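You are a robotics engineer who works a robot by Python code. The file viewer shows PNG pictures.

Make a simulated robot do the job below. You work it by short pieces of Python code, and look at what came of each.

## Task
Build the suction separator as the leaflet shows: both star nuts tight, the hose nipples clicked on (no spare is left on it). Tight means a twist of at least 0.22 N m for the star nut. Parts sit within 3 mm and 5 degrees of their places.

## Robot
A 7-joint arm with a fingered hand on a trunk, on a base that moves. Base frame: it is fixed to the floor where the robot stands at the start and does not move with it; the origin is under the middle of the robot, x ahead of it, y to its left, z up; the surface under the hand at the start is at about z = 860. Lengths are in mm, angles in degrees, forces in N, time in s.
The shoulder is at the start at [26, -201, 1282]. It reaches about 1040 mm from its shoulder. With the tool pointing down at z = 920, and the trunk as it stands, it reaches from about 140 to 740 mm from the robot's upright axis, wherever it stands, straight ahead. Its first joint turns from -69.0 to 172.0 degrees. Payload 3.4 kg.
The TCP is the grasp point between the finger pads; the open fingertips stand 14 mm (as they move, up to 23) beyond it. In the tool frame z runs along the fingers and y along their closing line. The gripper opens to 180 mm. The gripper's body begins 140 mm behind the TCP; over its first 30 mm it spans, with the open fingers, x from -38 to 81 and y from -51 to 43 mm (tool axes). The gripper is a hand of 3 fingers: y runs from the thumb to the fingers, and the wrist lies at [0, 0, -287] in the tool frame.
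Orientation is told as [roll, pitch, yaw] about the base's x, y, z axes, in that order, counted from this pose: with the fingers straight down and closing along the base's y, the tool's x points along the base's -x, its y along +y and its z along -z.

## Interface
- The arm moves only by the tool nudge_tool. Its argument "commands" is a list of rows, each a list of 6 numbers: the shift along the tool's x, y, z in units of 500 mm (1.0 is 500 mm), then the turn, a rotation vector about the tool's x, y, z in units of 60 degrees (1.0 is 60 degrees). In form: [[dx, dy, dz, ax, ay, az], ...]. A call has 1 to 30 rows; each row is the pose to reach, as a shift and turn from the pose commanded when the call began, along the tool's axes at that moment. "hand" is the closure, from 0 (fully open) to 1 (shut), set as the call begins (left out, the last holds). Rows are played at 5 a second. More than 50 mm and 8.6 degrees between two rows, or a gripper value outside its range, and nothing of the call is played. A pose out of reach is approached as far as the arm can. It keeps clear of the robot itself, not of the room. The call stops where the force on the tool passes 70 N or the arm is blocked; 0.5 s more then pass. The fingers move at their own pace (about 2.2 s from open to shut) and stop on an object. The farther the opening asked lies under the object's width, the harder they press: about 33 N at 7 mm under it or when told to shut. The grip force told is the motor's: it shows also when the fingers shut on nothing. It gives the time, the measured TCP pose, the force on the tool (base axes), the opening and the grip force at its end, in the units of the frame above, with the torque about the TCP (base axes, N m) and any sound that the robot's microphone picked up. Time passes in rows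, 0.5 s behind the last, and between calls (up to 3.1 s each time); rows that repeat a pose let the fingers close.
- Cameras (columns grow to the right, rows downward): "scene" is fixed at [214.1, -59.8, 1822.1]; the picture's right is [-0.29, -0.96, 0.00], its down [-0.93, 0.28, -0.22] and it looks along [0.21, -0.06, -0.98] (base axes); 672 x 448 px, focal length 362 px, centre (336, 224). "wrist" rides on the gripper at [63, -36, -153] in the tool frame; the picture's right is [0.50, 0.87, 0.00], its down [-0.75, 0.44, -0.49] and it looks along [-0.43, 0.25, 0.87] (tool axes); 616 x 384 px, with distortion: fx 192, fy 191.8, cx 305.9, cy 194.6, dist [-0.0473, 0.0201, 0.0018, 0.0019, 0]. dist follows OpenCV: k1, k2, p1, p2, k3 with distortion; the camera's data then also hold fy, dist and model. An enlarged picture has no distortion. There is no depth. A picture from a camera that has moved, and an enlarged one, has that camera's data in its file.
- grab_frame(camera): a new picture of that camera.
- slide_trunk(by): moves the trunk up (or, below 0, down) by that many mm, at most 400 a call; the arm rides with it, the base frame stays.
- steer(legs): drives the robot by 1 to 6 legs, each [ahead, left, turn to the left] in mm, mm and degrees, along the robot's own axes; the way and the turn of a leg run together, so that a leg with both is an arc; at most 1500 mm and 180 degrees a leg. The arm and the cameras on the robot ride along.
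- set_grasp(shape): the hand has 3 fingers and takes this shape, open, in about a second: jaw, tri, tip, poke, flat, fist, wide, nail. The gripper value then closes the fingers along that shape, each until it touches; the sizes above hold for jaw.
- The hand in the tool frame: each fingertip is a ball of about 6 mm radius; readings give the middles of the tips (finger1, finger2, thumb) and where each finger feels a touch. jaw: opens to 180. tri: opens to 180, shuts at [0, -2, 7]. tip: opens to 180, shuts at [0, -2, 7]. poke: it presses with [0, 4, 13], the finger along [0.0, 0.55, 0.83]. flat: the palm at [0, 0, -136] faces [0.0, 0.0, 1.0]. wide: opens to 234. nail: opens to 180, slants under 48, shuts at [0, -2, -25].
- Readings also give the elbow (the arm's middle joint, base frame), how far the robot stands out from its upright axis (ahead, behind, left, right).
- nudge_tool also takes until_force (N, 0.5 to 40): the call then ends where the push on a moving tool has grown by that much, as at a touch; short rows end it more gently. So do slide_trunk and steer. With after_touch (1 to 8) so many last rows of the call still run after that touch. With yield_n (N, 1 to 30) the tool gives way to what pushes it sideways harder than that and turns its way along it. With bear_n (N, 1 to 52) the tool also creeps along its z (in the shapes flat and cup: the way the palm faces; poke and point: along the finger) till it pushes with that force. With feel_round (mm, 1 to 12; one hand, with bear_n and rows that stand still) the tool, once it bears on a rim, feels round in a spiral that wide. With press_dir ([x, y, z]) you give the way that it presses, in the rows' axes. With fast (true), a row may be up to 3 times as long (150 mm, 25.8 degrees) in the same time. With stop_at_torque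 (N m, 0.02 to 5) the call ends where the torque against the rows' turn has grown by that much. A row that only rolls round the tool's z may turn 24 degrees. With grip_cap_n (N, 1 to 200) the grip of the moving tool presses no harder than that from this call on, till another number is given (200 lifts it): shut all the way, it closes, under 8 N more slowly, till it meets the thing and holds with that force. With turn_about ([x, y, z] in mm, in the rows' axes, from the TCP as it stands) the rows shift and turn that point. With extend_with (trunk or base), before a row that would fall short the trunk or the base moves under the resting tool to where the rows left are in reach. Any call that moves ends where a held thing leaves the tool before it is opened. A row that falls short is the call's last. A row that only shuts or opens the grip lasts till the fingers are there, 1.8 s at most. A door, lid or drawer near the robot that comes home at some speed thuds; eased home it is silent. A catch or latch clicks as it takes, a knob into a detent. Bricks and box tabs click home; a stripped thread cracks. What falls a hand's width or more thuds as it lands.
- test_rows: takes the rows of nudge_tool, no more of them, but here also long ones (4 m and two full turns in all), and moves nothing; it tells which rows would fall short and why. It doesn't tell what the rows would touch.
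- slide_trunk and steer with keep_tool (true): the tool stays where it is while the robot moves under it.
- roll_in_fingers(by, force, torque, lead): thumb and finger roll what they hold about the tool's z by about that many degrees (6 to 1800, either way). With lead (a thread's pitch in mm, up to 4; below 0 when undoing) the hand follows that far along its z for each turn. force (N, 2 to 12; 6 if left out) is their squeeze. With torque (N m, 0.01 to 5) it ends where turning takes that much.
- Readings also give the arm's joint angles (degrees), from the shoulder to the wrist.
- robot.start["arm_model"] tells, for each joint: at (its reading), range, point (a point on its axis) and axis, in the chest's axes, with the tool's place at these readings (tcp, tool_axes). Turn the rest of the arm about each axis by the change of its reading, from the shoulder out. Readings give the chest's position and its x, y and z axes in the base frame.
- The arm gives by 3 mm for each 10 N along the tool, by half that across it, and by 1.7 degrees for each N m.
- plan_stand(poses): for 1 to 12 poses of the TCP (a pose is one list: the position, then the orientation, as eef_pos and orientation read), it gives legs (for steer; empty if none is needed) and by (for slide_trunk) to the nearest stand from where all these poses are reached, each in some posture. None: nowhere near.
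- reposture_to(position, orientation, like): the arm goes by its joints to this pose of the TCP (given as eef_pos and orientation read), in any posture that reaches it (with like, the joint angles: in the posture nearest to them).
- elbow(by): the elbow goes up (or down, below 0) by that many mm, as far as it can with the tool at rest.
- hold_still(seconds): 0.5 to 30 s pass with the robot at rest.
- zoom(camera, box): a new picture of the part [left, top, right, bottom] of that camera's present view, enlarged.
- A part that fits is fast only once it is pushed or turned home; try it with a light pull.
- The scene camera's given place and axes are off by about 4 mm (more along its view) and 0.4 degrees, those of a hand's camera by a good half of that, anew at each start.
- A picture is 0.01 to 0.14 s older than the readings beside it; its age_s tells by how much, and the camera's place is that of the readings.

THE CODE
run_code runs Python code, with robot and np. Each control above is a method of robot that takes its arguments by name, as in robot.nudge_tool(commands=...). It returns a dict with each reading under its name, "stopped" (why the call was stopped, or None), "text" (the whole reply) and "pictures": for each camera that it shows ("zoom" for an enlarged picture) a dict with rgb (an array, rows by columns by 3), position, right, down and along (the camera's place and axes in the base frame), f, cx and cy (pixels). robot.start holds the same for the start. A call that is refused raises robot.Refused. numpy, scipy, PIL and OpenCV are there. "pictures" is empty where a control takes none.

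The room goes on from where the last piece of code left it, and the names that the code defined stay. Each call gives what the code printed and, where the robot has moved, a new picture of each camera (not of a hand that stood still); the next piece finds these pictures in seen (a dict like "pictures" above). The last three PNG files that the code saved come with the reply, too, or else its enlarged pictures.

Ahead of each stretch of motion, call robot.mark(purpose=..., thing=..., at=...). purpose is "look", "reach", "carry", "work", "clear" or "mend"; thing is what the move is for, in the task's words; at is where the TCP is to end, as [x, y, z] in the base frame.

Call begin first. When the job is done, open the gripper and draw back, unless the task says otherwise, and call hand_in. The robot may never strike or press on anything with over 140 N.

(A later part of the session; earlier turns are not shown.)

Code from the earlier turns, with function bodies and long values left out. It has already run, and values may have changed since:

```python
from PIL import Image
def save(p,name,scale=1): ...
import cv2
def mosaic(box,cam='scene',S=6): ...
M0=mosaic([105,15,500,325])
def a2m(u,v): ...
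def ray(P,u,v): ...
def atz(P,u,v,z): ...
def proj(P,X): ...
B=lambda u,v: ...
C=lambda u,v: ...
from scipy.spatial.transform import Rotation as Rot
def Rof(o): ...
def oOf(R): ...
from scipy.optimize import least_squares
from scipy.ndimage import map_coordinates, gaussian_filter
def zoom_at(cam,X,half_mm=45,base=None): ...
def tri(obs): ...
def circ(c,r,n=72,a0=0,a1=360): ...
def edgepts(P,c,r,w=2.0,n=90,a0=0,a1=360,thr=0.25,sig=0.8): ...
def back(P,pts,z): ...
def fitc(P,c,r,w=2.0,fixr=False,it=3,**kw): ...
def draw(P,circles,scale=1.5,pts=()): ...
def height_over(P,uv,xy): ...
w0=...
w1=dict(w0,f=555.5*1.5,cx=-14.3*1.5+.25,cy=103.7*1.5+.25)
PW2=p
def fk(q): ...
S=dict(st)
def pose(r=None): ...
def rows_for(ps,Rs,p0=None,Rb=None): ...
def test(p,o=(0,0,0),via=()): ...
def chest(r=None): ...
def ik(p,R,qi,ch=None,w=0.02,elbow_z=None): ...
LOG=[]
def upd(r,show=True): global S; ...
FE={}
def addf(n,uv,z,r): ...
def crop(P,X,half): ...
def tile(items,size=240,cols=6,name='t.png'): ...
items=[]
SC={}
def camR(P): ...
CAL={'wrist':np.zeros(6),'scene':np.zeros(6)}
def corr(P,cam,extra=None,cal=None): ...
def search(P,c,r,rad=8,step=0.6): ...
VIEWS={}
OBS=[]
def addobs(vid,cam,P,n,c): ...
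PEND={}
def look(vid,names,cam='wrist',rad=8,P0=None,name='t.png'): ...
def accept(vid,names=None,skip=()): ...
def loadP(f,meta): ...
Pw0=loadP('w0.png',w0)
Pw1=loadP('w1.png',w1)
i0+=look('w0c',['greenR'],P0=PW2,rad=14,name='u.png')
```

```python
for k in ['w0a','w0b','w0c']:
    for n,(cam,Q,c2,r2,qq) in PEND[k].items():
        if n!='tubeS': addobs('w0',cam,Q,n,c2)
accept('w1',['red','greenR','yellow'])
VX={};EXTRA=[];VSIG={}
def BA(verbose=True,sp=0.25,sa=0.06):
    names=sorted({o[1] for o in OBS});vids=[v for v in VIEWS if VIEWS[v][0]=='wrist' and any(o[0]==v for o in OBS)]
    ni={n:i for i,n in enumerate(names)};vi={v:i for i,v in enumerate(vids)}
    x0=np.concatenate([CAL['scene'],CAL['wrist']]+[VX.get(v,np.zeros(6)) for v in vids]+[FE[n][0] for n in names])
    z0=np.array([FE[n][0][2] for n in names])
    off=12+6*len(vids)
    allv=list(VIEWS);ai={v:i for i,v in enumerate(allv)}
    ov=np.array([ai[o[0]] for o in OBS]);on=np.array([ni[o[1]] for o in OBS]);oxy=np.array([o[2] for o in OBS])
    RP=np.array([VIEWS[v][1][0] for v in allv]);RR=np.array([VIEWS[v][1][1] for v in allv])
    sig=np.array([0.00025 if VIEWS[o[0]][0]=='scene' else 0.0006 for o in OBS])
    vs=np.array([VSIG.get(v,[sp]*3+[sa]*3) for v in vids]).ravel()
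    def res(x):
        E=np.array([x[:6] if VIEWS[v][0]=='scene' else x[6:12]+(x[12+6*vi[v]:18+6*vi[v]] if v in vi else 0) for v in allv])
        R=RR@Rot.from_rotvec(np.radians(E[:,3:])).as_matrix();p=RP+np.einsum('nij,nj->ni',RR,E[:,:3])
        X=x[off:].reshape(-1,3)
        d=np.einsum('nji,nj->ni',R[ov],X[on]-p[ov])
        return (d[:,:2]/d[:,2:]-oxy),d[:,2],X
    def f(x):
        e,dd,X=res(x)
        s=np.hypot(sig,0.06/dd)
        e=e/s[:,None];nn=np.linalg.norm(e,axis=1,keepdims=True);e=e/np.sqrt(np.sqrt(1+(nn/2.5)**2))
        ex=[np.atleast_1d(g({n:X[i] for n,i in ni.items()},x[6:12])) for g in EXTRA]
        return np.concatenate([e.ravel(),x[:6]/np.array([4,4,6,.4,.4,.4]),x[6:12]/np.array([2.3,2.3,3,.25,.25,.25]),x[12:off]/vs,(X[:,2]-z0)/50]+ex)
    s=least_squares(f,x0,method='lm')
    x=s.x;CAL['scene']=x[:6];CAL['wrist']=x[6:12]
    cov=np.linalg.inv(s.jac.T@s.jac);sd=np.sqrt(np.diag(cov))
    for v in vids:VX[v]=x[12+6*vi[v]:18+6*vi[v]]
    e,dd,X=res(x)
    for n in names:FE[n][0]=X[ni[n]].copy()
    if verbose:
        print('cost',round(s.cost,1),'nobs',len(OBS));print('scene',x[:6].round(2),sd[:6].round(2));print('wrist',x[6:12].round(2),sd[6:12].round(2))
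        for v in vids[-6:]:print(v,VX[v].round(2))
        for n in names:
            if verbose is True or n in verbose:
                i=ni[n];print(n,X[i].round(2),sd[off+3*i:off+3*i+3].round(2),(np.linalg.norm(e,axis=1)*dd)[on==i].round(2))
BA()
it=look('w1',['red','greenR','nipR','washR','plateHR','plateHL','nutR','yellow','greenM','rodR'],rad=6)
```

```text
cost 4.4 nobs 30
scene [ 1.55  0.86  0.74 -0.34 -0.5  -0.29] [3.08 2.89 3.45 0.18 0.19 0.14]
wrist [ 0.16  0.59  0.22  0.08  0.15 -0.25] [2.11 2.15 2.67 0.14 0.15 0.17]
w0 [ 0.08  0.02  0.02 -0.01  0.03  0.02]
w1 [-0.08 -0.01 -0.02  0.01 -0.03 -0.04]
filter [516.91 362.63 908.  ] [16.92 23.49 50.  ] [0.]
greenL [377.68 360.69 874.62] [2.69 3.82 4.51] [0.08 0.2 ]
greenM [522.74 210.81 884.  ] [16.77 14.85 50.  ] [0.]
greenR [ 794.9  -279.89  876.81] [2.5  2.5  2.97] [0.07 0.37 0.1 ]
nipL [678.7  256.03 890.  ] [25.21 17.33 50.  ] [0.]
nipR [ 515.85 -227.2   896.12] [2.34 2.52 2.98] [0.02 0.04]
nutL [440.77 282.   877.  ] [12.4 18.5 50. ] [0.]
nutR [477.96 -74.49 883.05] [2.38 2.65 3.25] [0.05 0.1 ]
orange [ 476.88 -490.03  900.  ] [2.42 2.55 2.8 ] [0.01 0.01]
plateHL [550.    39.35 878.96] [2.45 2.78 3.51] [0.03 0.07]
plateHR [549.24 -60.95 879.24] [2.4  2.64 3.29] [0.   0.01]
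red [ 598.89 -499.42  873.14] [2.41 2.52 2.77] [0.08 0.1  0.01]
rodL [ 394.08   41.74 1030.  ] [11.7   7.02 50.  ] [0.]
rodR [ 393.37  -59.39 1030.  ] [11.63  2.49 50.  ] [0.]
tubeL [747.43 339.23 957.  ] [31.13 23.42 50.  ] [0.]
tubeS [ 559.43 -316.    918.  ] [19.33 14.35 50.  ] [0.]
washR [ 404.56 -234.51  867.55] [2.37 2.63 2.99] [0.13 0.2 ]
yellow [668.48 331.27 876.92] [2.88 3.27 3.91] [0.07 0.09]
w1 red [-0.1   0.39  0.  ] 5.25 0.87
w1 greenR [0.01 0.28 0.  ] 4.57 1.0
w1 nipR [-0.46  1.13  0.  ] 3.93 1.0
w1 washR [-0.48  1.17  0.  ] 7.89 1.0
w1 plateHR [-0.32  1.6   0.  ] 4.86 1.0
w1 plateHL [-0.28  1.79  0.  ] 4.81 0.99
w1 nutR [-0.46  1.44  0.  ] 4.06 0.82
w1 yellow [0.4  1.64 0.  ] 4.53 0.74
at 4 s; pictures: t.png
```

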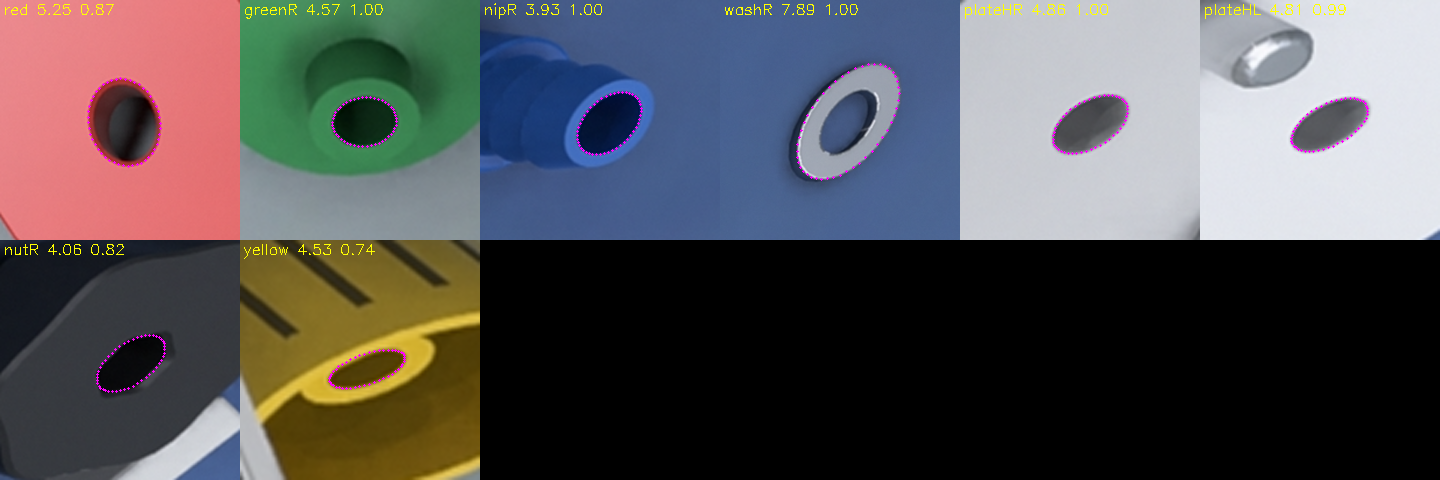

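```python
accept('w1',skip=['nutR','yellow']);BA()
M0c=corr(M0,'scene')
def wv(vid,X,half):
    base=corr(seen['wrist'],'wrist',VX.get(vid));return corr(zoom_at('wrist',X,half,base=base),'wrist',VX.get(vid))
g=atz(M0c,*C(702,306),866);print(g)
P=wv('w1',g,40)
c,r,q=fitc(P,g,29,w=2.5);print(c,r,q)
c2,r2,q2=fitc(M0c,g,29,w=2.5);print(c2,r2,q2)
Image.fromarray(draw(P,[(c,r)],2)).save('a.png')
P=wv('w1',FE['red'][0],40);save(P,'b.png',1.5)
```

```text
cost 4.7 nobs 34
scene [ 1.87  1.74  1.59 -0.25 -0.53 -0.29] [2.65 2.74 3.12 0.15 0.17 0.14]
wrist [ 0.04  0.9   0.17  0.02  0.17 -0.26] [2.08 2.09 2.66 0.11 0.14 0.16]
w0 [ 0.09  0.04  0.   -0.    0.03  0.04]
w1 [-0.09 -0.03 -0.    0.   -0.02 -0.05]
filter [517.41 362.36 908.  ] [16.98 23.49 50.  ] [0.]
greenL [377.95 359.5  876.46] [2.58 3.34 3.95] [0.08 0.2 ]
greenM [523.31 210.64 884.  ] [16.83 14.84 50.  ] [0.]
greenR [ 795.22 -279.68  877.57] [2.47 2.44 2.8 ] [0.07 0.32 0.09]
nipL [679.29 255.95 890.  ] [25.29 17.33 50.  ] [0.]
nipR [ 516.08 -226.97  897.15] [2.29 2.49 2.71] [0.04 0.12 0.01]
nutL [441.35 281.74 877.  ] [12.44 18.48 50.  ] [0.]
nutR [478.25 -74.5  884.17] [2.33 2.59 2.96] [0.05 0.1 ]
orange [ 477.42 -489.63  900.29] [2.35 2.52 2.76] [0.01 0.01]
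plateHL [550.11  39.13 880.26] [2.42 2.64 3.07] [0.04 0.05 0.03]
plateHR [549.39 -60.98 880.51] [2.36 2.57 2.91] [0.01 0.06 0.01]
red [ 599.43 -499.05  873.53] [2.34 2.5  2.72] [0.08 0.14 0.01]
rodL [ 394.43   41.6  1030.  ] [11.76  6.98 50.  ] [0.]
rodR [ 393.74  -59.44 1030.  ] [11.7   2.41 50.  ] [0.]
tubeL [747.94 339.17 957.  ] [31.22 23.43 50.  ] [0.]
tubeS [ 560.   -315.89  918.  ] [19.41 14.35 50.  ] [0.]
washR [ 405.07 -234.22  868.4 ] [2.3  2.61 2.76] [0.14 0.14 0.03]
yellow [668.53 330.69 878.05] [2.75 3.03 3.66] [0.07 0.1 ]
[ 661.92773882 -395.20073204  866.        ]
[ 662.09937275 -396.20988284  866.        ] 28.492482866494278 0.9555555555555556
[ 661.15904041 -394.95528077  866.        ] 29.33783771174191 0.5111111111111111
at 4 s; pictures: a.png, b.png
```

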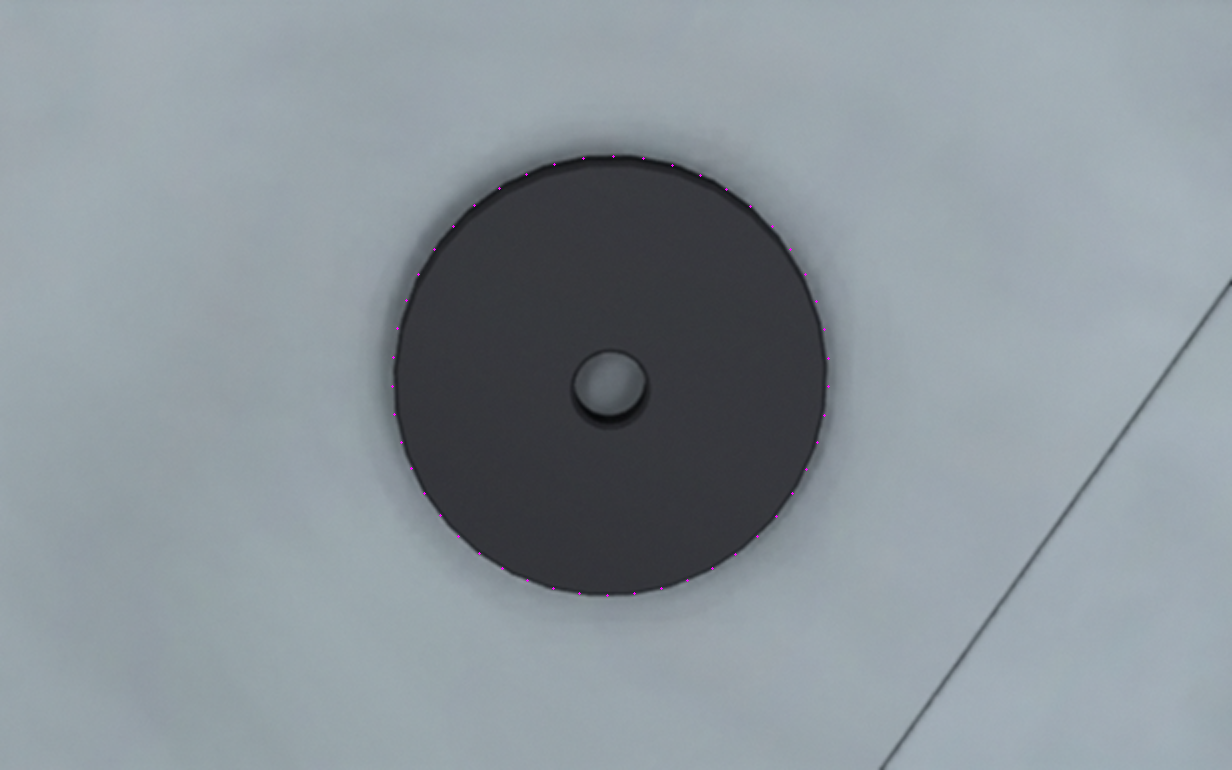

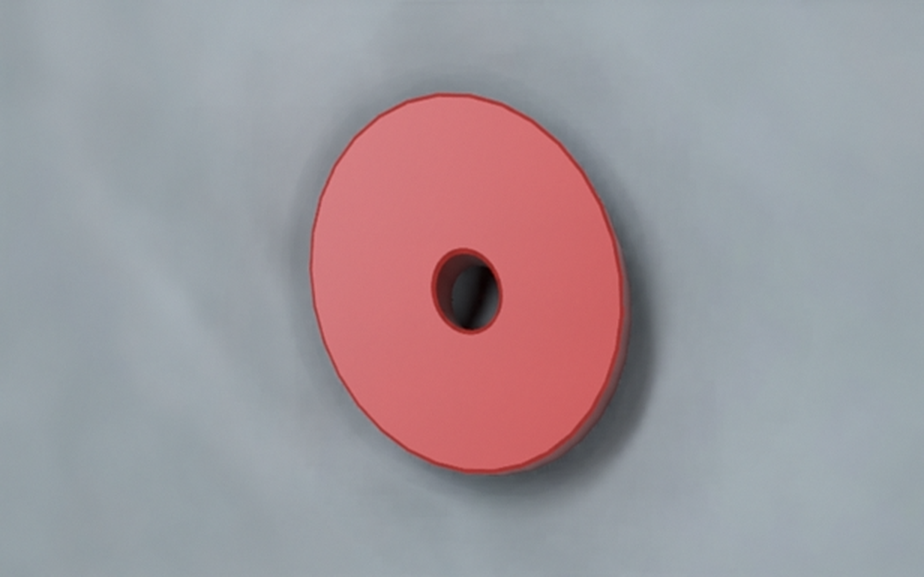

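```python
from scipy.spatial.transform import Slerp
def Ryaw(y): return Rof([0,0,y])
def path(wps,R1=None,vmax=44,acc=14,blend=40,rot=(0,1),vend=0,amax=8.0):
    p0,Rb=pose();R1=Rb if R1 is None else R1
    W=[p0]+[np.array(w,float) for w in wps]
    pts=[W[0]]
    for i in range(1,len(W)-1):
        a,b,c=W[i-1],W[i],W[i+1];la,lc=np.linalg.norm(b-a),np.linalg.norm(c-b)
        bl=blend[i-1] if hasattr(blend,'__len__') else blend
        d1=min(bl,la*(0.5 if i>1 else 0.9));d2=min(bl,lc*(0.5 if i<len(W)-2 else 0.9))
        s=b+(a-b)/max(la,1e-6)*d1;e=b+(c-b)/max(lc,1e-6)*d2
        for t in np.linspace(0,1,15):pts.append((1-t)**2*s+2*t*(1-t)*b+t*t*e)
    pts.append(W[-1]);pts=np.array(pts)
    L=np.r_[0,np.cumsum(np.linalg.norm(np.diff(pts,axis=0),axis=1)+1e-9)];T=L[-1]
    rv=Rot.from_matrix(Rb.T@R1).as_rotvec();ang=np.degrees(np.linalg.norm(rv))
    for n in range(1,31):
        k=np.arange(n)+.5
        v=np.minimum(vmax,np.minimum(acc*k,vend+acc*(n-k)))
        if v.sum()<T and n<30:continue
        s=np.cumsum(v)/v.sum()*T
        tt=(np.arange(n)+1)/n
        f=np.clip((tt-rot[0])/(rot[1]-rot[0]),0,1);f=0.5*f+0.5*(3*f*f-2*f**3)
        if np.max(np.abs(np.diff(np.r_[0,f])))*ang>amax and n<30:continue
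        break
    ps=[np.array([np.interp(x,L,pts[:,j]) for j in range(3)]) for x in s]
    Rs=[Rb@Rot.from_rotvec(rv*x).as_matrix() for x in f]
    return ps,Rs
def brief(r):
    ks=['t','eef_pos','orientation','contact_force','torque','finger_gap','grip_force','fingertips','joint angles','elbow']
    known=ks+['shape','trunk travel left (down, up)','robot x, y, heading','stands out','chest position','chest axes']
    print(' | '.join(f'{r[k]}' for k in ks if k in r))
    for l in r['text'].split('\n'):
        if l.split(':')[0] not in known:print('   >',l)
def nudge(rows,**kw):
    r=robot.nudge_tool(commands=rows,**kw);upd(r,False);brief(r)
    if r.get('pictures'): 
        for k,v in r['pictures'].items(): seen[k]=v
    return r
def go(wps,R1=None,hand=None,vmax=44,acc=14,blend=40,rot=(0,1),vend=0,hold=0,check=True,dry=False,**kw):
    ps,Rs=path(wps,R1,vmax,acc,blend,rot,vend)
    rows=rows_for(ps,Rs);rows+= [rows[-1]]*hold
    if check or dry:
        t=robot.test_rows(commands=rows)['text']
        if dry: print(len(rows),t);return ps
        if not t.startswith('every row'): raise RuntimeError(t)
    if hand is not None:kw['hand']=float(hand)
    return nudge(rows,**kw)
H=lambda gap:float(np.clip(1-gap/180,0,1))
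r=go([[662,-396.5,920],[662,-396.5,890]],Ryaw(0),hand=H(76),vmax=25,acc=10)
```

```text
6.1 | [661.6, -398.3, 888.2] | [0.1, -0.1, -0.1] | [-0.5, -0.8, -0.2] | [0.04, 0.0, -0.01] | 74.7 | 0.1 | [[37.4, 22.0, 6.4], [-37.5, 21.6, 6.8], [0.3, -43.9, 7.6]] | [73.2, 47.7, -76.2, 75.6, 78.0, -87.1, -63.2] | [296.2, -466.8, 1201.3]
   > joints allow a turn about the tool's z of: [240.0, -100.0]
at 6 s; pictures: scene, wrist
```

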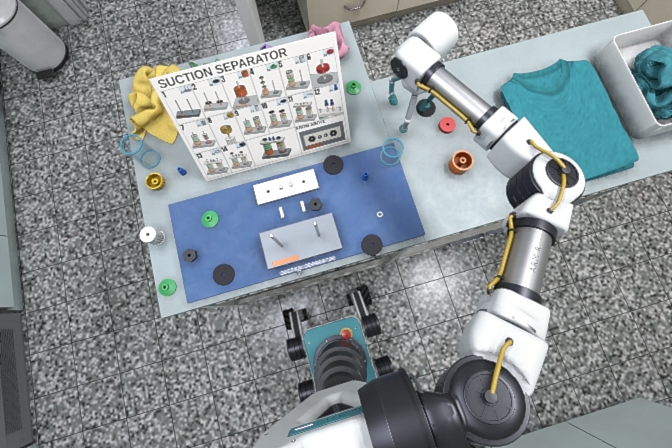

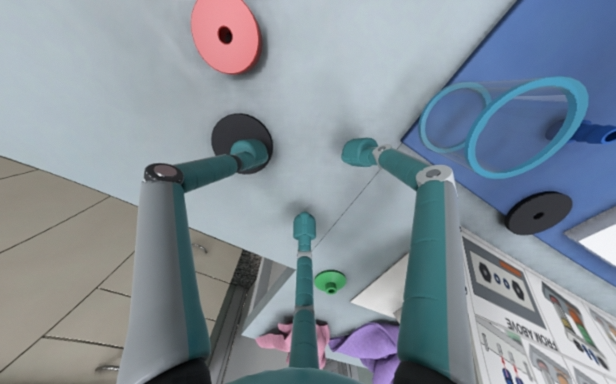

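```python
print(S['text'])
p=robot.zoom(camera='wrist',box=[170,0,410,250])['pictures']['zoom'];save(p,'a.png',2)
p=robot.zoom(camera='scene',box=[370,70,482,145])['pictures']['zoom'];save(p,'b.png',1.5);PS=corr(p,'scene')
print(atz(corr(seen['wrist'],'wrist'),242,143,866),atz(corr(seen['scene'],'scene'),425.5,106,866))
it=look('w2',['red','greenR','nipR','plateHR','plateHL'],rad=6)
```

```text
t: 6.1
eef_pos: [661.6, -398.3, 888.2]
orientation: [0.1, -0.1, -0.1]
contact_force: [-0.5, -0.8, -0.2]
torque: [0.04, 0.0, -0.01]
finger_gap: 74.7
grip_force: 0.1
shape: jaw
fingertips: [[37.4, 22.0, 6.4], [-37.5, 21.6, 6.8], [0.3, -43.9, 7.6]]
joint angles: [73.2, 47.7, -76.2, 75.6, 78.0, -87.1, -63.2]
elbow: [296.2, -466.8, 1201.3]
joints allow a turn about the tool's z of: [240.0, -100.0]
trunk travel left (down, up): [-388.0, 154.0]
robot x, y, heading: [-0.9, -0.9, 0.0]
stands out: [736.0, 256.0, 238.0, 547.0]
chest position: [8.9, -6.5, 1281.9]
chest axes: [[0.9998, 0.0001, -0.0222], [0.0, 1.0, 0.0051], [0.0222, -0.0051, 0.9997]]
[ 665.84557853 -461.5318363   866.        ] [ 675.13822921 -461.40291314  866.        ]
w2 red [-1.68  0.35  0.  ] 5.28 0.99
w2 greenR [-1.51  1.06  0.  ] 4.6 1.0
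w2 nipR [-2.56  2.05  0.  ] 3.98 1.0
at 6 s; pictures: a.png, b.png, t.png
```

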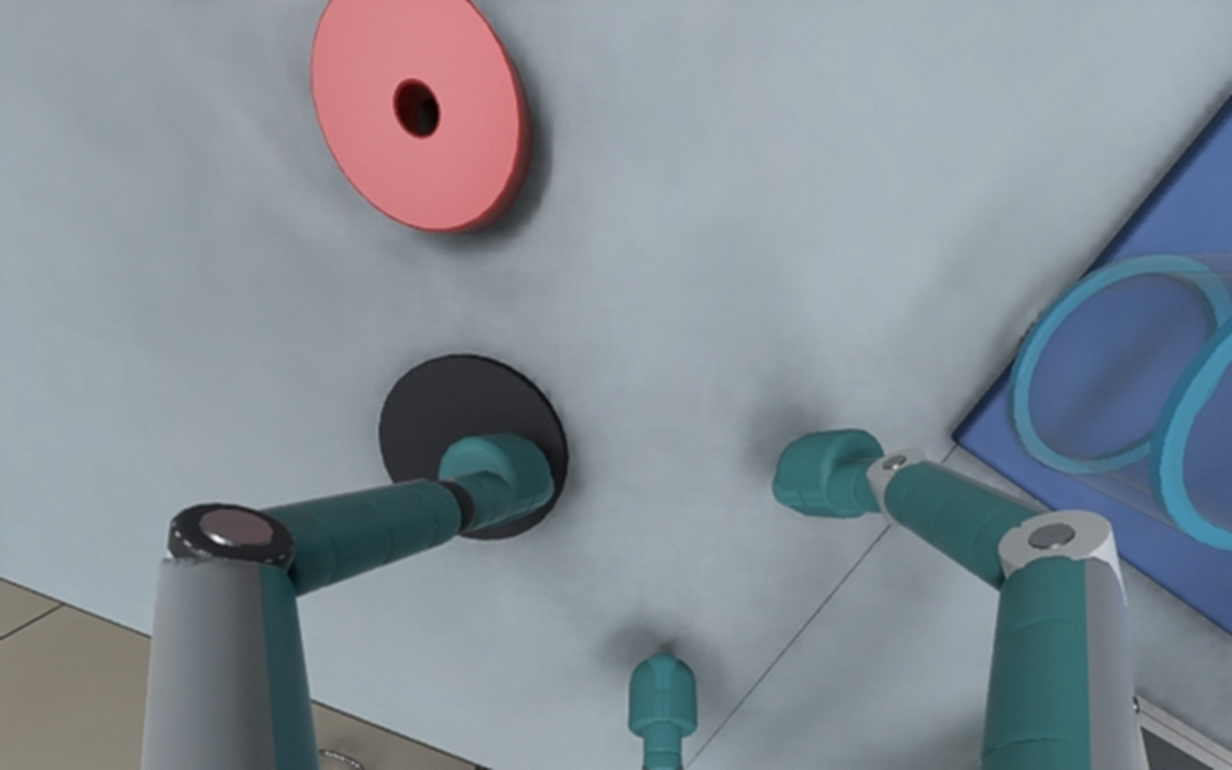

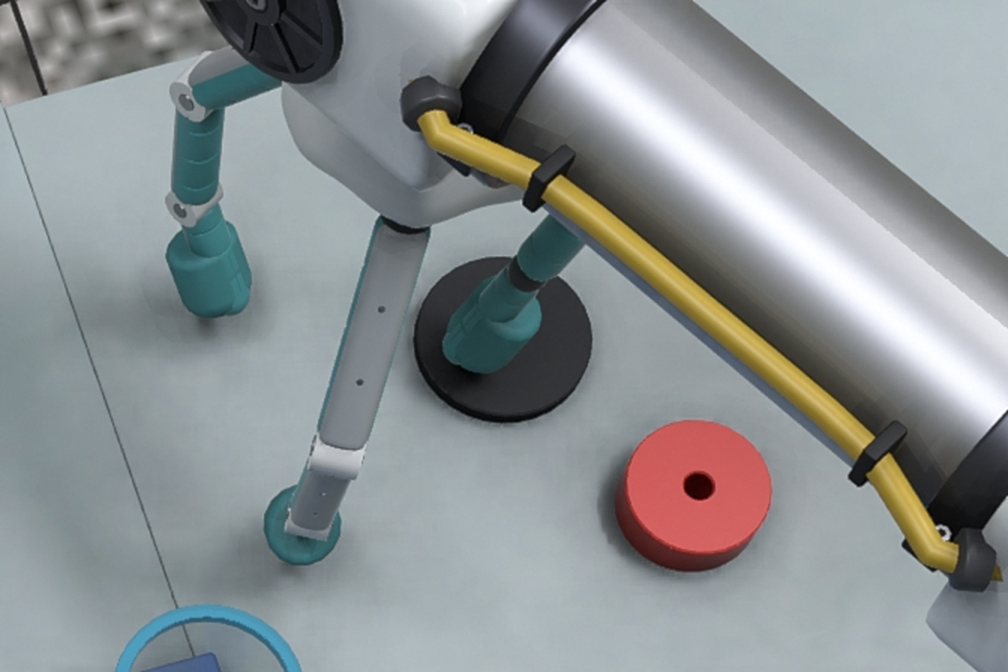

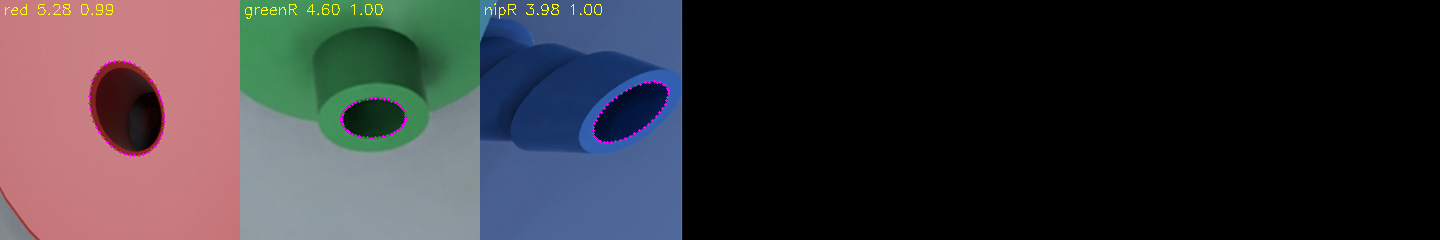

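```python
accept('w2');BA(sp=0.4,sa=0.12,verbose=['red','greenR','nipR','orange','washR','plateHR'])
P=wv('w2',[666,-461,866],42)
c,r,q=fitc(P,[666,-461,865.5],28,w=4);print(c,r,q)
PS=corr(PS,'scene');c2,r2,q2=fitc(PS,[668,-461,863],28.5,w=4);print(c2,r2,q2)
Image.fromarray(draw(P,[(c,r)],1.5)).save('a.png')
pa=corr(robot.zoom(camera='wrist',box=[170,0,410,250])['pictures']['zoom'],'wrist',VX['w2'])
pt,Rt=pose()
for nm,a,b in [('knuckle1',(1052/2,560/2),(337/1.5,460/1.5)),('dist1',(893/2,478/2),(308/1.5,526/1.5))]:
    X,e=tri([(pa,a),(PS,b)]);l=Rt.T@(X-pt);print(nm,l.round(1),np.hypot(l[0],l[1]).round(1),e)
```

```text
cost 6.4 nobs 37
scene [ 2.29  1.01  3.12 -0.32 -0.53 -0.24] [2.63 2.74 3.13 0.15 0.15 0.15]
wrist [ 0.32  0.84 -0.11  0.06  0.21 -0.16] [2.08 2.09 2.65 0.12 0.14 0.17]
w0 [ 0.16  0.15 -0.01 -0.01  0.08  0.06]
w1 [ 0.11 -0.25 -0.26  0.08  0.06 -0.06]
w2 [-0.26  0.13  0.27 -0.06 -0.09 -0.04]
greenR [ 792.88 -279.79  878.62] [2.43 2.33 2.77] [0.08 0.37 0.09 0.03]
nipR [ 514.76 -226.95  898.62] [2.28 2.34 2.7 ] [0.05 0.15 0.01 0.01]
orange [ 476.07 -488.92  901.11] [2.34 2.38 2.74] [0.03 0.03]
plateHR [548.   -61.57 882.31] [2.37 2.41 2.87] [0.03 0.05 0.02]
red [ 597.78 -498.45  874.18] [2.32 2.36 2.68] [0.1  0.22 0.06 0.01]
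washR [ 403.92 -234.1   870.27] [2.29 2.44 2.75] [0.06 0.15 0.01]
[ 668.45762364 -460.55472635  865.5       ] 28.689280033369965 0.5888888888888889
[ 669.29878429 -461.1854418   863.        ] 29.40945829067858 0.43333333333333335
knuckle1 [ 60.9  36.  -72.1] 70.7 [0.25 0.25]
dist1 [ 55.   32.9 -18.6] 64.1 [0.35 0.35]
at 6 s; pictures: a.png
```

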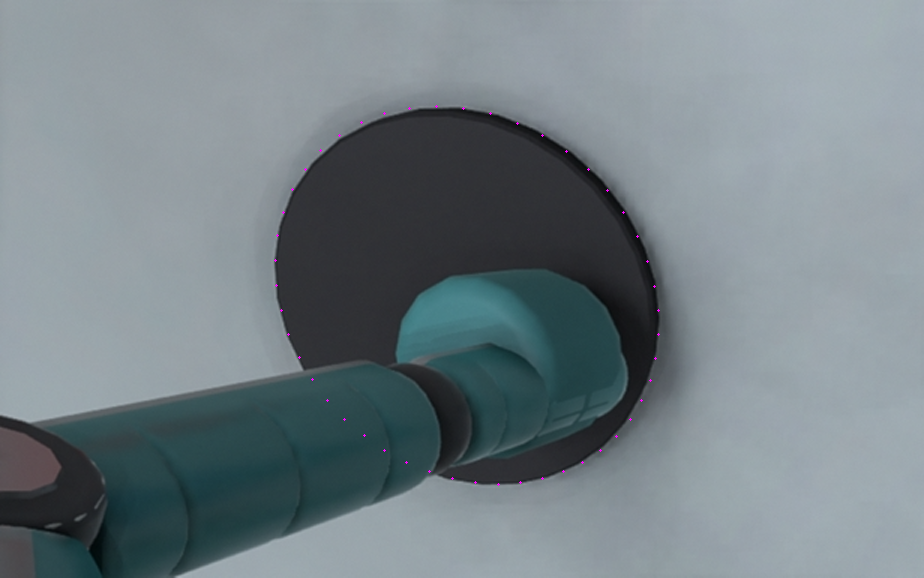

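```python
robot.mark(purpose='reach',thing='black gasket disc',at=[669,-461,875])
r=go([[668.8,-461,894],[668.8,-461,881]],Ryaw(0),vmax=25,acc=10,blend=8)
P=wv(None,[668.8,-461,865],45)
c,rr,q=fitc(P,[668.8,-461,864.5],28.5,w=3);print(c,rr,q)
Image.fromarray(draw(P,[(c,rr)],1.5)).save('a.png')
```

```text
7.9 | [669.1, -461.4, 880.6] | [-0.2, 0.1, 0.4] | [0.2, -0.3, 0.5] | [0.0, -0.01, 0.02] | 75.5 | 0.0 | [[37.3, 21.9, 7.5], [-37.4, 22.8, 7.0], [0.3, -43.9, 7.6]] | [73.4, 47.3, -75.3, 65.4, 78.1, -86.4, -73.5] | [299.6, -463.8, 1203.7]
   > joints allow a turn about the tool's z of: [250.0, -90.0]
[ 668.11798838 -460.21781984  864.5       ] 29.08415203098994 0.43333333333333335
at 8 s; pictures: scene, wrist, a.png
```

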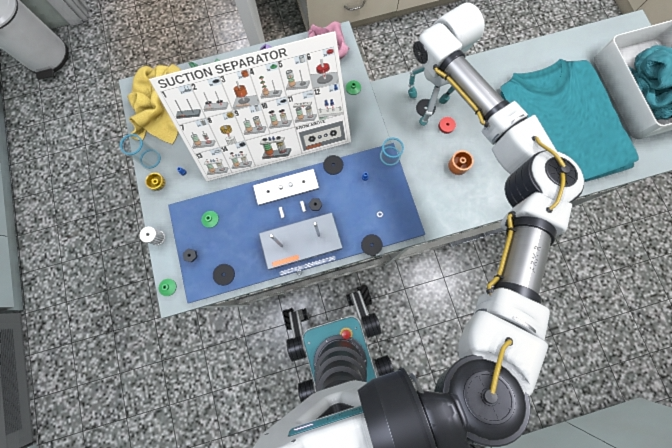

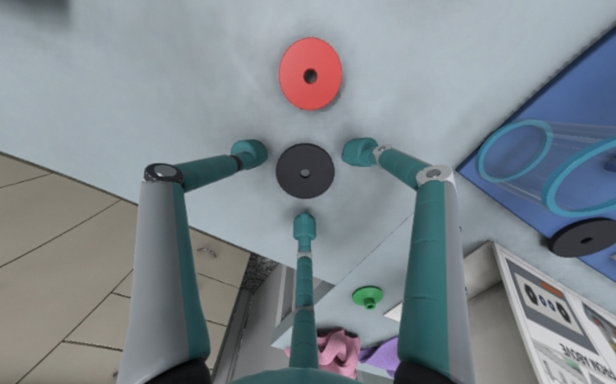

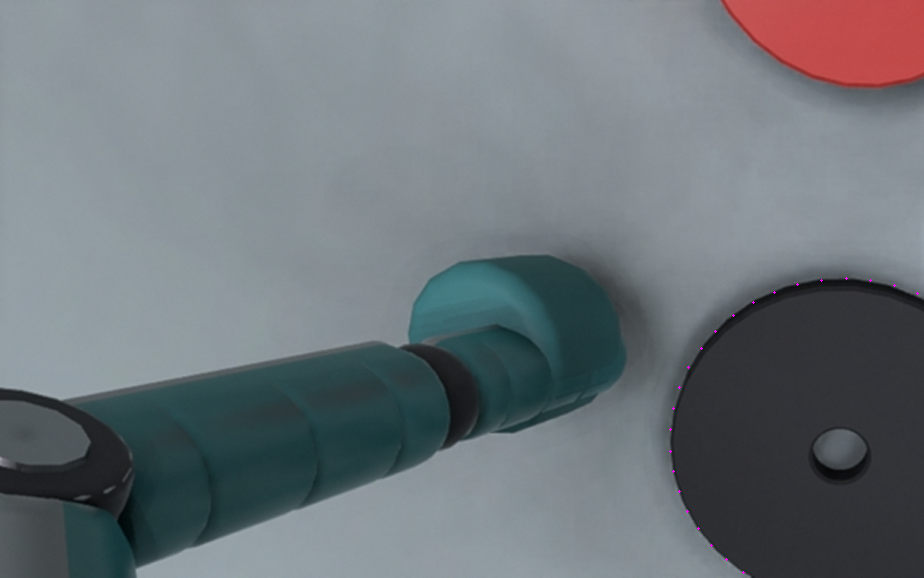

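```python
def fresh(cam='wrist'):
    seen[cam]=robot.grab_frame(camera=cam)['pictures'][cam];return seen[cam]
def wv(vid,X,half):
    base=corr(fresh(),'wrist',VX.get(vid));return corr(zoom_at('wrist',X,half,base=base),'wrist',VX.get(vid))
def dz_rows(dz,step,dxy=(0,0)):
    p0,Rb=pose();n=max(1,int(np.ceil(abs(dz)/step)))
    return rows_for([p0+np.array([dxy[0],dxy[1],0])*min(1,(i+1)/min(n,2))+[0,0,dz*(i+1)/n] for i in range(n)],[Rb]*n)
it=look('w3',['red','greenR'],rad=5);accept('w3')
r=nudge(dz_rows(-12,1.5),until_force=2.5)
```

```text
w3 red [-0.06  0.11  0.  ] 5.21 0.77
w3 greenR [-1.8  -1.49  0.  ] 4.54 1.0
9.9 | [668.6, -460.9, 875.3] | [-0.2, 0.1, 0.4] | [-0.6, -0.2, 0.2] | [-0.05, 0.0, -0.04] | 75.4 | 0.2 | [[39.2, 21.4, 7.0], [-37.4, 22.8, 7.0], [0.3, -43.9, 7.6]] | [72.8, 46.9, -75.3, 64.6, 77.8, -85.7, -73.8] | [301.8, -458.7, 1200.6]
   > joints allow a turn about the tool's z of: [250.0, -90.0]
   > stopped in row 7: the force on the tool changed by as much as was asked; the commanded pose now lies on the row's line, as far along as the tool got
at 10 s; pictures: scene, wrist, t.png
```

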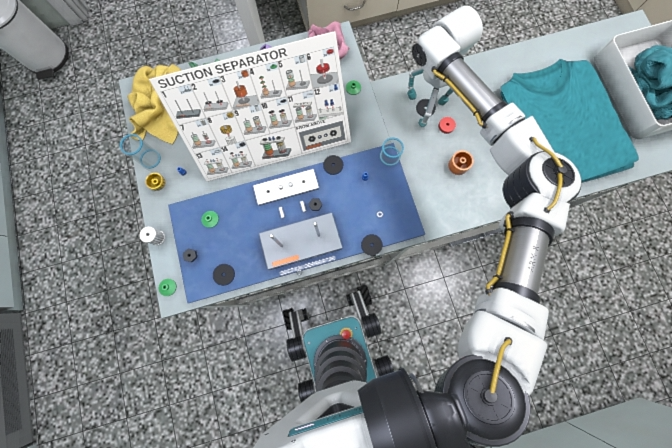

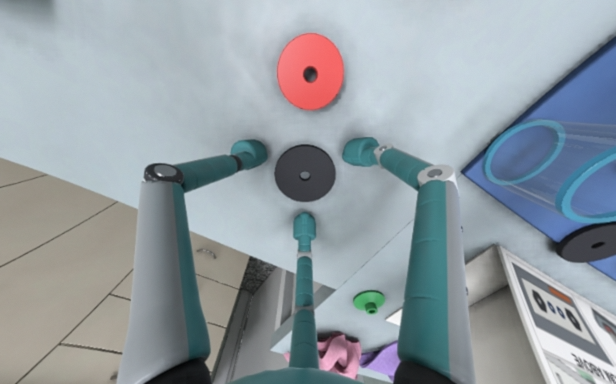

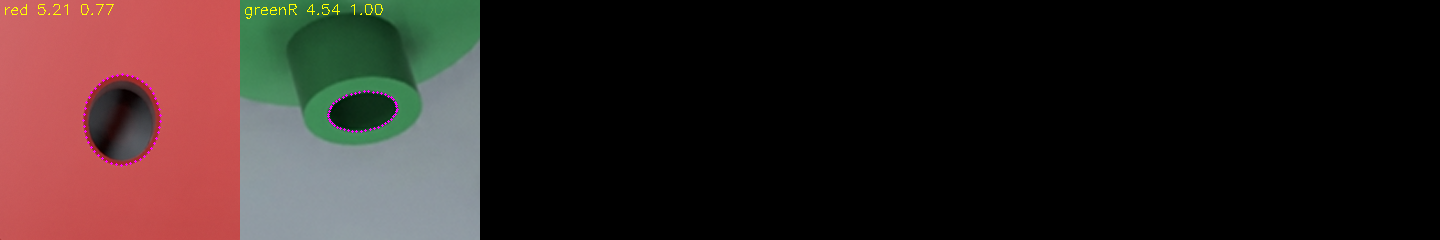

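```python
Z=[0.,0,0,0,0,0]
r=nudge([Z],hand=H(40),grip_cap_n=10)
P=wv(None,pose()[0]-[0,0,10],55);save(P,'a.png',1.5)
```

```text
11.3 | [670.4, -460.3, 878.7] | [-0.2, 0.0, 0.4] | [-0.2, 2.1, 5.9] | [0.0, 0.02, 0.02] | 45.7 | 8.9 | [[24.0, 14.9, 5.8], [-22.1, 13.0, 6.0], [-0.3, -26.2, 5.5]] | [72.9, 46.9, -75.2, 64.6, 77.8, -85.9, -73.8] | [300.2, -460.2, 1198.9]
   > mean force: [-0.02, 0.15, 1.99]
   > touch: [[26.1, 13.3, 12.8], [-22.4, 13.3, 11.9], [1.3, -28.5, 11.9]]
   > joints allow a turn about the tool's z of: [250.0, -90.0]
at 11 s; pictures: scene, wrist, a.png
```

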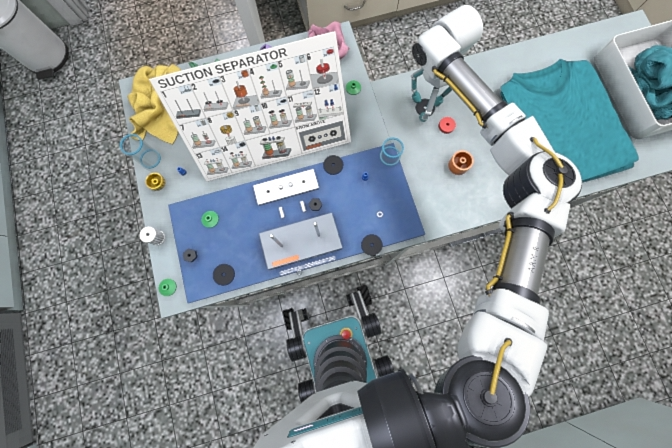

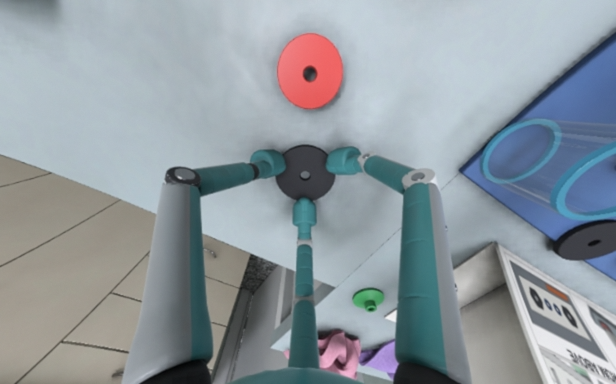

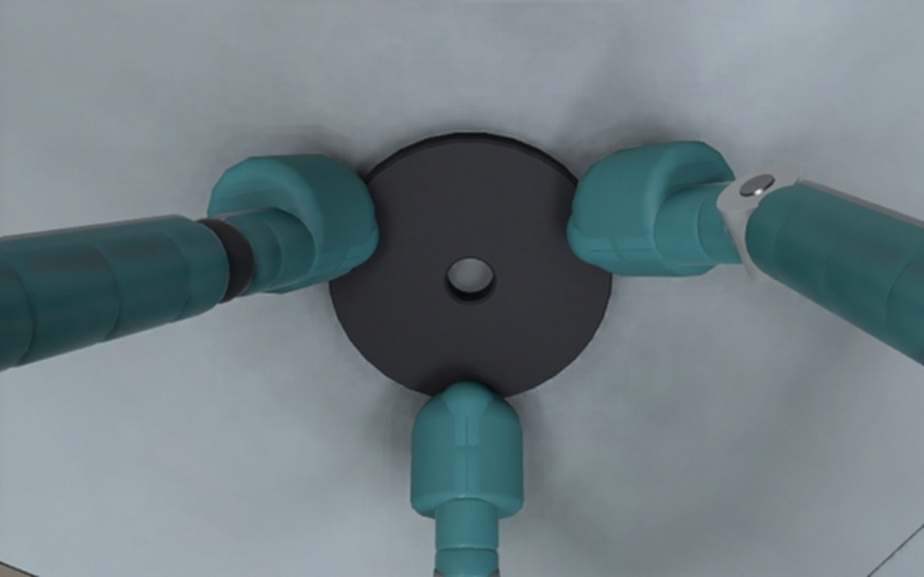

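```python
robot.mark(purpose='mend',thing='black gasket disc',at=[669,-461,873])
r=nudge([Z],hand=H(66))
r=nudge([Z]*5,bear_n=5)
P=wv(None,pose()[0]-[0,0,10],55);save(P,'a.png',1.5)
p=robot.zoom(camera='scene',box=[370,70,482,145])['pictures']['zoom'];save(p,'b.png',1.5)
```

```text
13.3 | [670.5, -460.7, 877.4] | [-0.2, 0.0, 0.4] | [0.6, 0.3, -0.7] | [0.02, -0.01, -0.01] | 66.2 | 0.1 | [[34.3, 20.8, 7.7], [-33.2, 20.4, 7.3], [-0.2, -40.2, 6.5]] | [72.9, 46.9, -75.2, 64.7, 77.8, -86.0, -73.8] | [298.2, -461.0, 1200.6]
   > mean force: [0.14, -0.14, 0.38]
   > joints allow a turn about the tool's z of: [250.0, -90.0]
14.7 | [669.9, -459.5, 873.6] | [-0.1, 0.0, 0.5] | [-0.3, 0.5, 5.2] | [0.1, 0.03, 0.01] | 66.3 | 0.0 | [[33.7, 19.8, 8.1], [-33.2, 20.4, 7.3], [-0.2, -40.2, 6.5]] | [72.7, 46.5, -75.1, 64.0, 77.7, -85.6, -74.2] | [300.9, -457.2, 1198.3]
   > mean force: [-0.29, -0.01, 2.98]
   > touch: [[35.0, 21.4, 14.2], [-34.9, 20.2, 14.2], [0.2, -41.9, 14.2]]
   > joints allow a turn about the tool's z of: [250.0, -90.0]
at 15 s; pictures: scene, wrist, a.png, b.png
```

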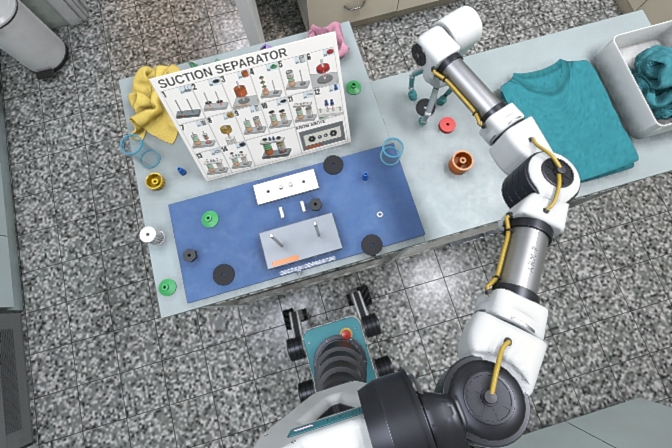

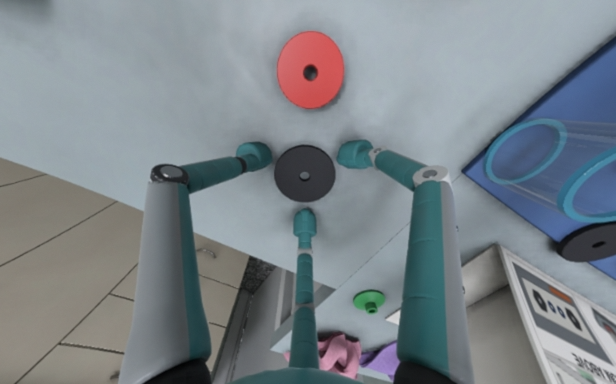

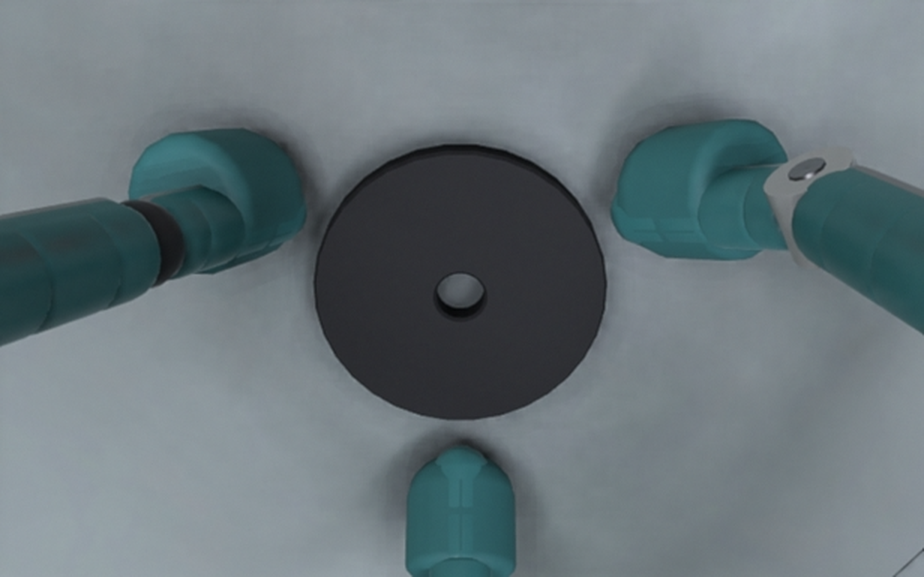

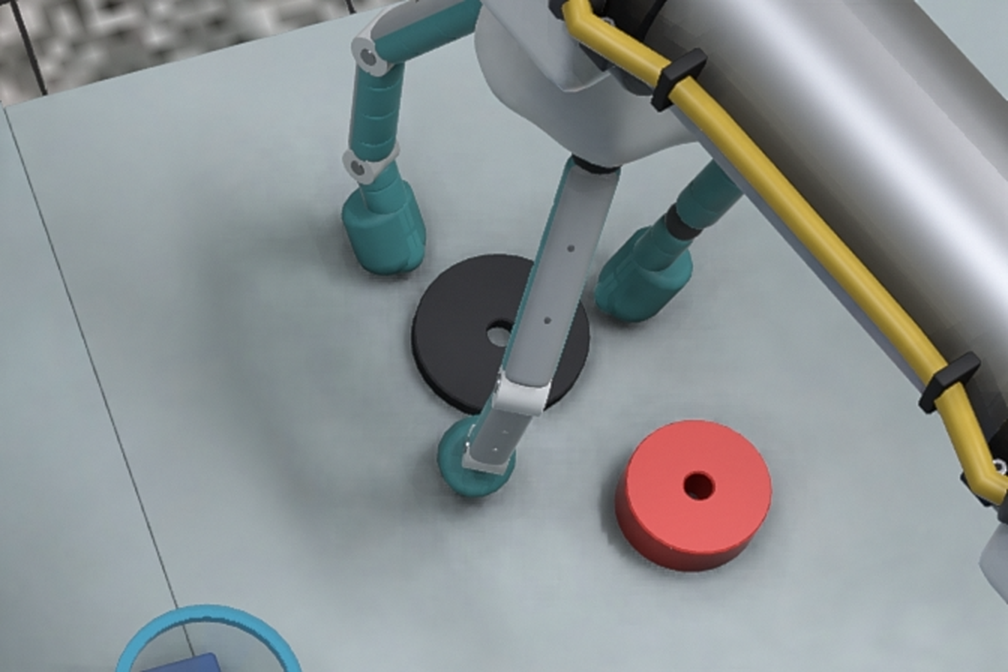

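```python
r=nudge([Z]*3,hand=H(51),grip_cap_n=10,bear_n=4)
P=wv(None,pose()[0]-[0,0,10],55);save(P,'a.png',1.5)
```

```text
15.9 | [670.9, -460.4, 875.2] | [-0.2, 0.0, 0.5] | [-0.3, 1.0, 4.6] | [-0.01, 0.03, -0.01] | 51.8 | 4.7 | [[28.7, 17.2, 6.8], [-25.5, 15.3, 6.1], [-0.4, -30.4, 5.8]] | [72.7, 46.7, -75.1, 64.4, 77.7, -85.7, -74.0] | [298.9, -458.3, 1199.8]
   > mean force: [-0.06, 0.7, 4.37]
   > touch: [[26.0, 15.0, 9.0], [-22.4, 13.3, 9.3], [0.9, -27.8, 9.2]]
   > joints allow a turn about the tool's z of: [250.0, -90.0]
at 16 s; pictures: scene, wrist, a.png
```

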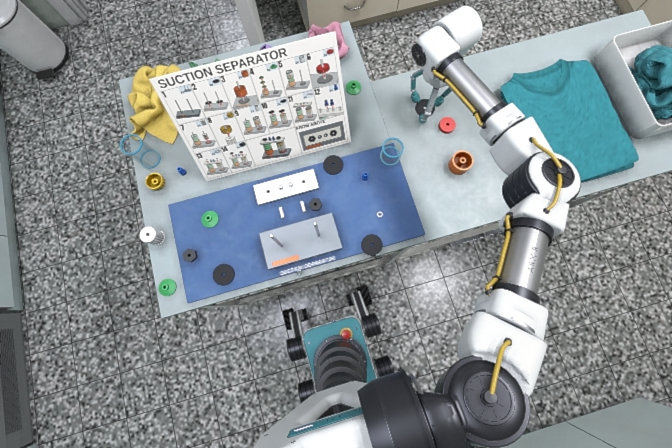

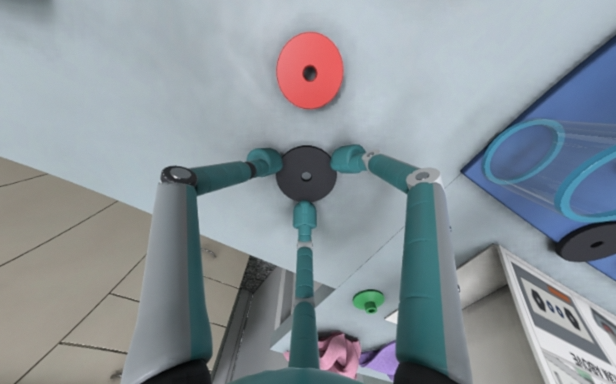

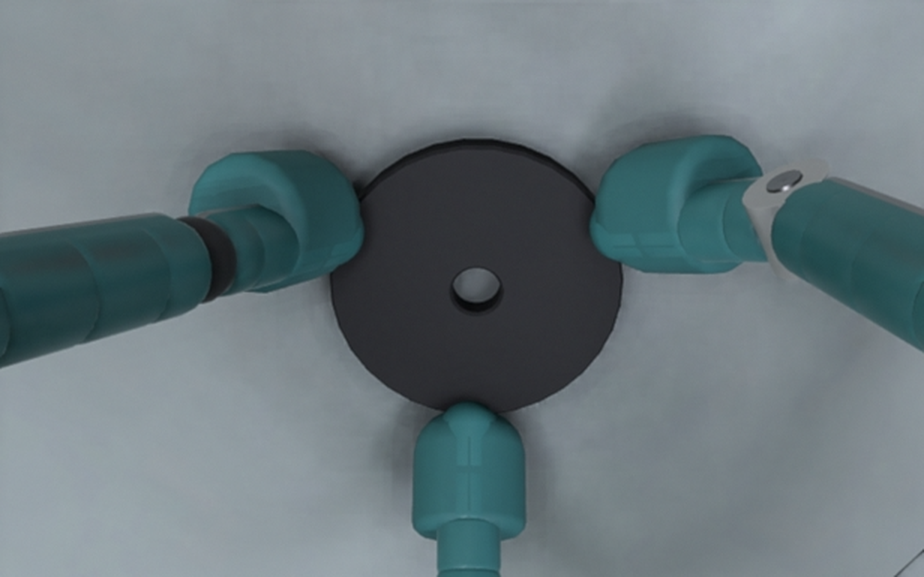

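```python
robot.mark(purpose='carry',thing='black gasket disc',at=[393,-60,905])
r=nudge(dz_rows(18,6))
P=wv(None,pose()[0]-[0,0,10],55);save(P,'a.png',1.5)
```

```text
17.3 | [670.4, -460.1, 886.1] | [-0.2, 0.1, 0.4] | [-1.1, -0.1, 0.8] | [0.01, 0.02, -0.01] | 50.7 | 0.0 | [[27.5, 16.5, 7.4], [-27.0, 16.9, 6.7], [-0.3, -32.3, 6.7]] | [73.3, 47.3, -74.6, 65.4, 77.7, -87.0, -73.5] | [299.6, -460.7, 1202.4]
   > joints allow a turn about the tool's z of: [250.0, -90.0]
   > stopped in row 3: the held thing left the tool; the commanded pose is now the measured one
at 17 s; pictures: scene, wrist, a.png
```

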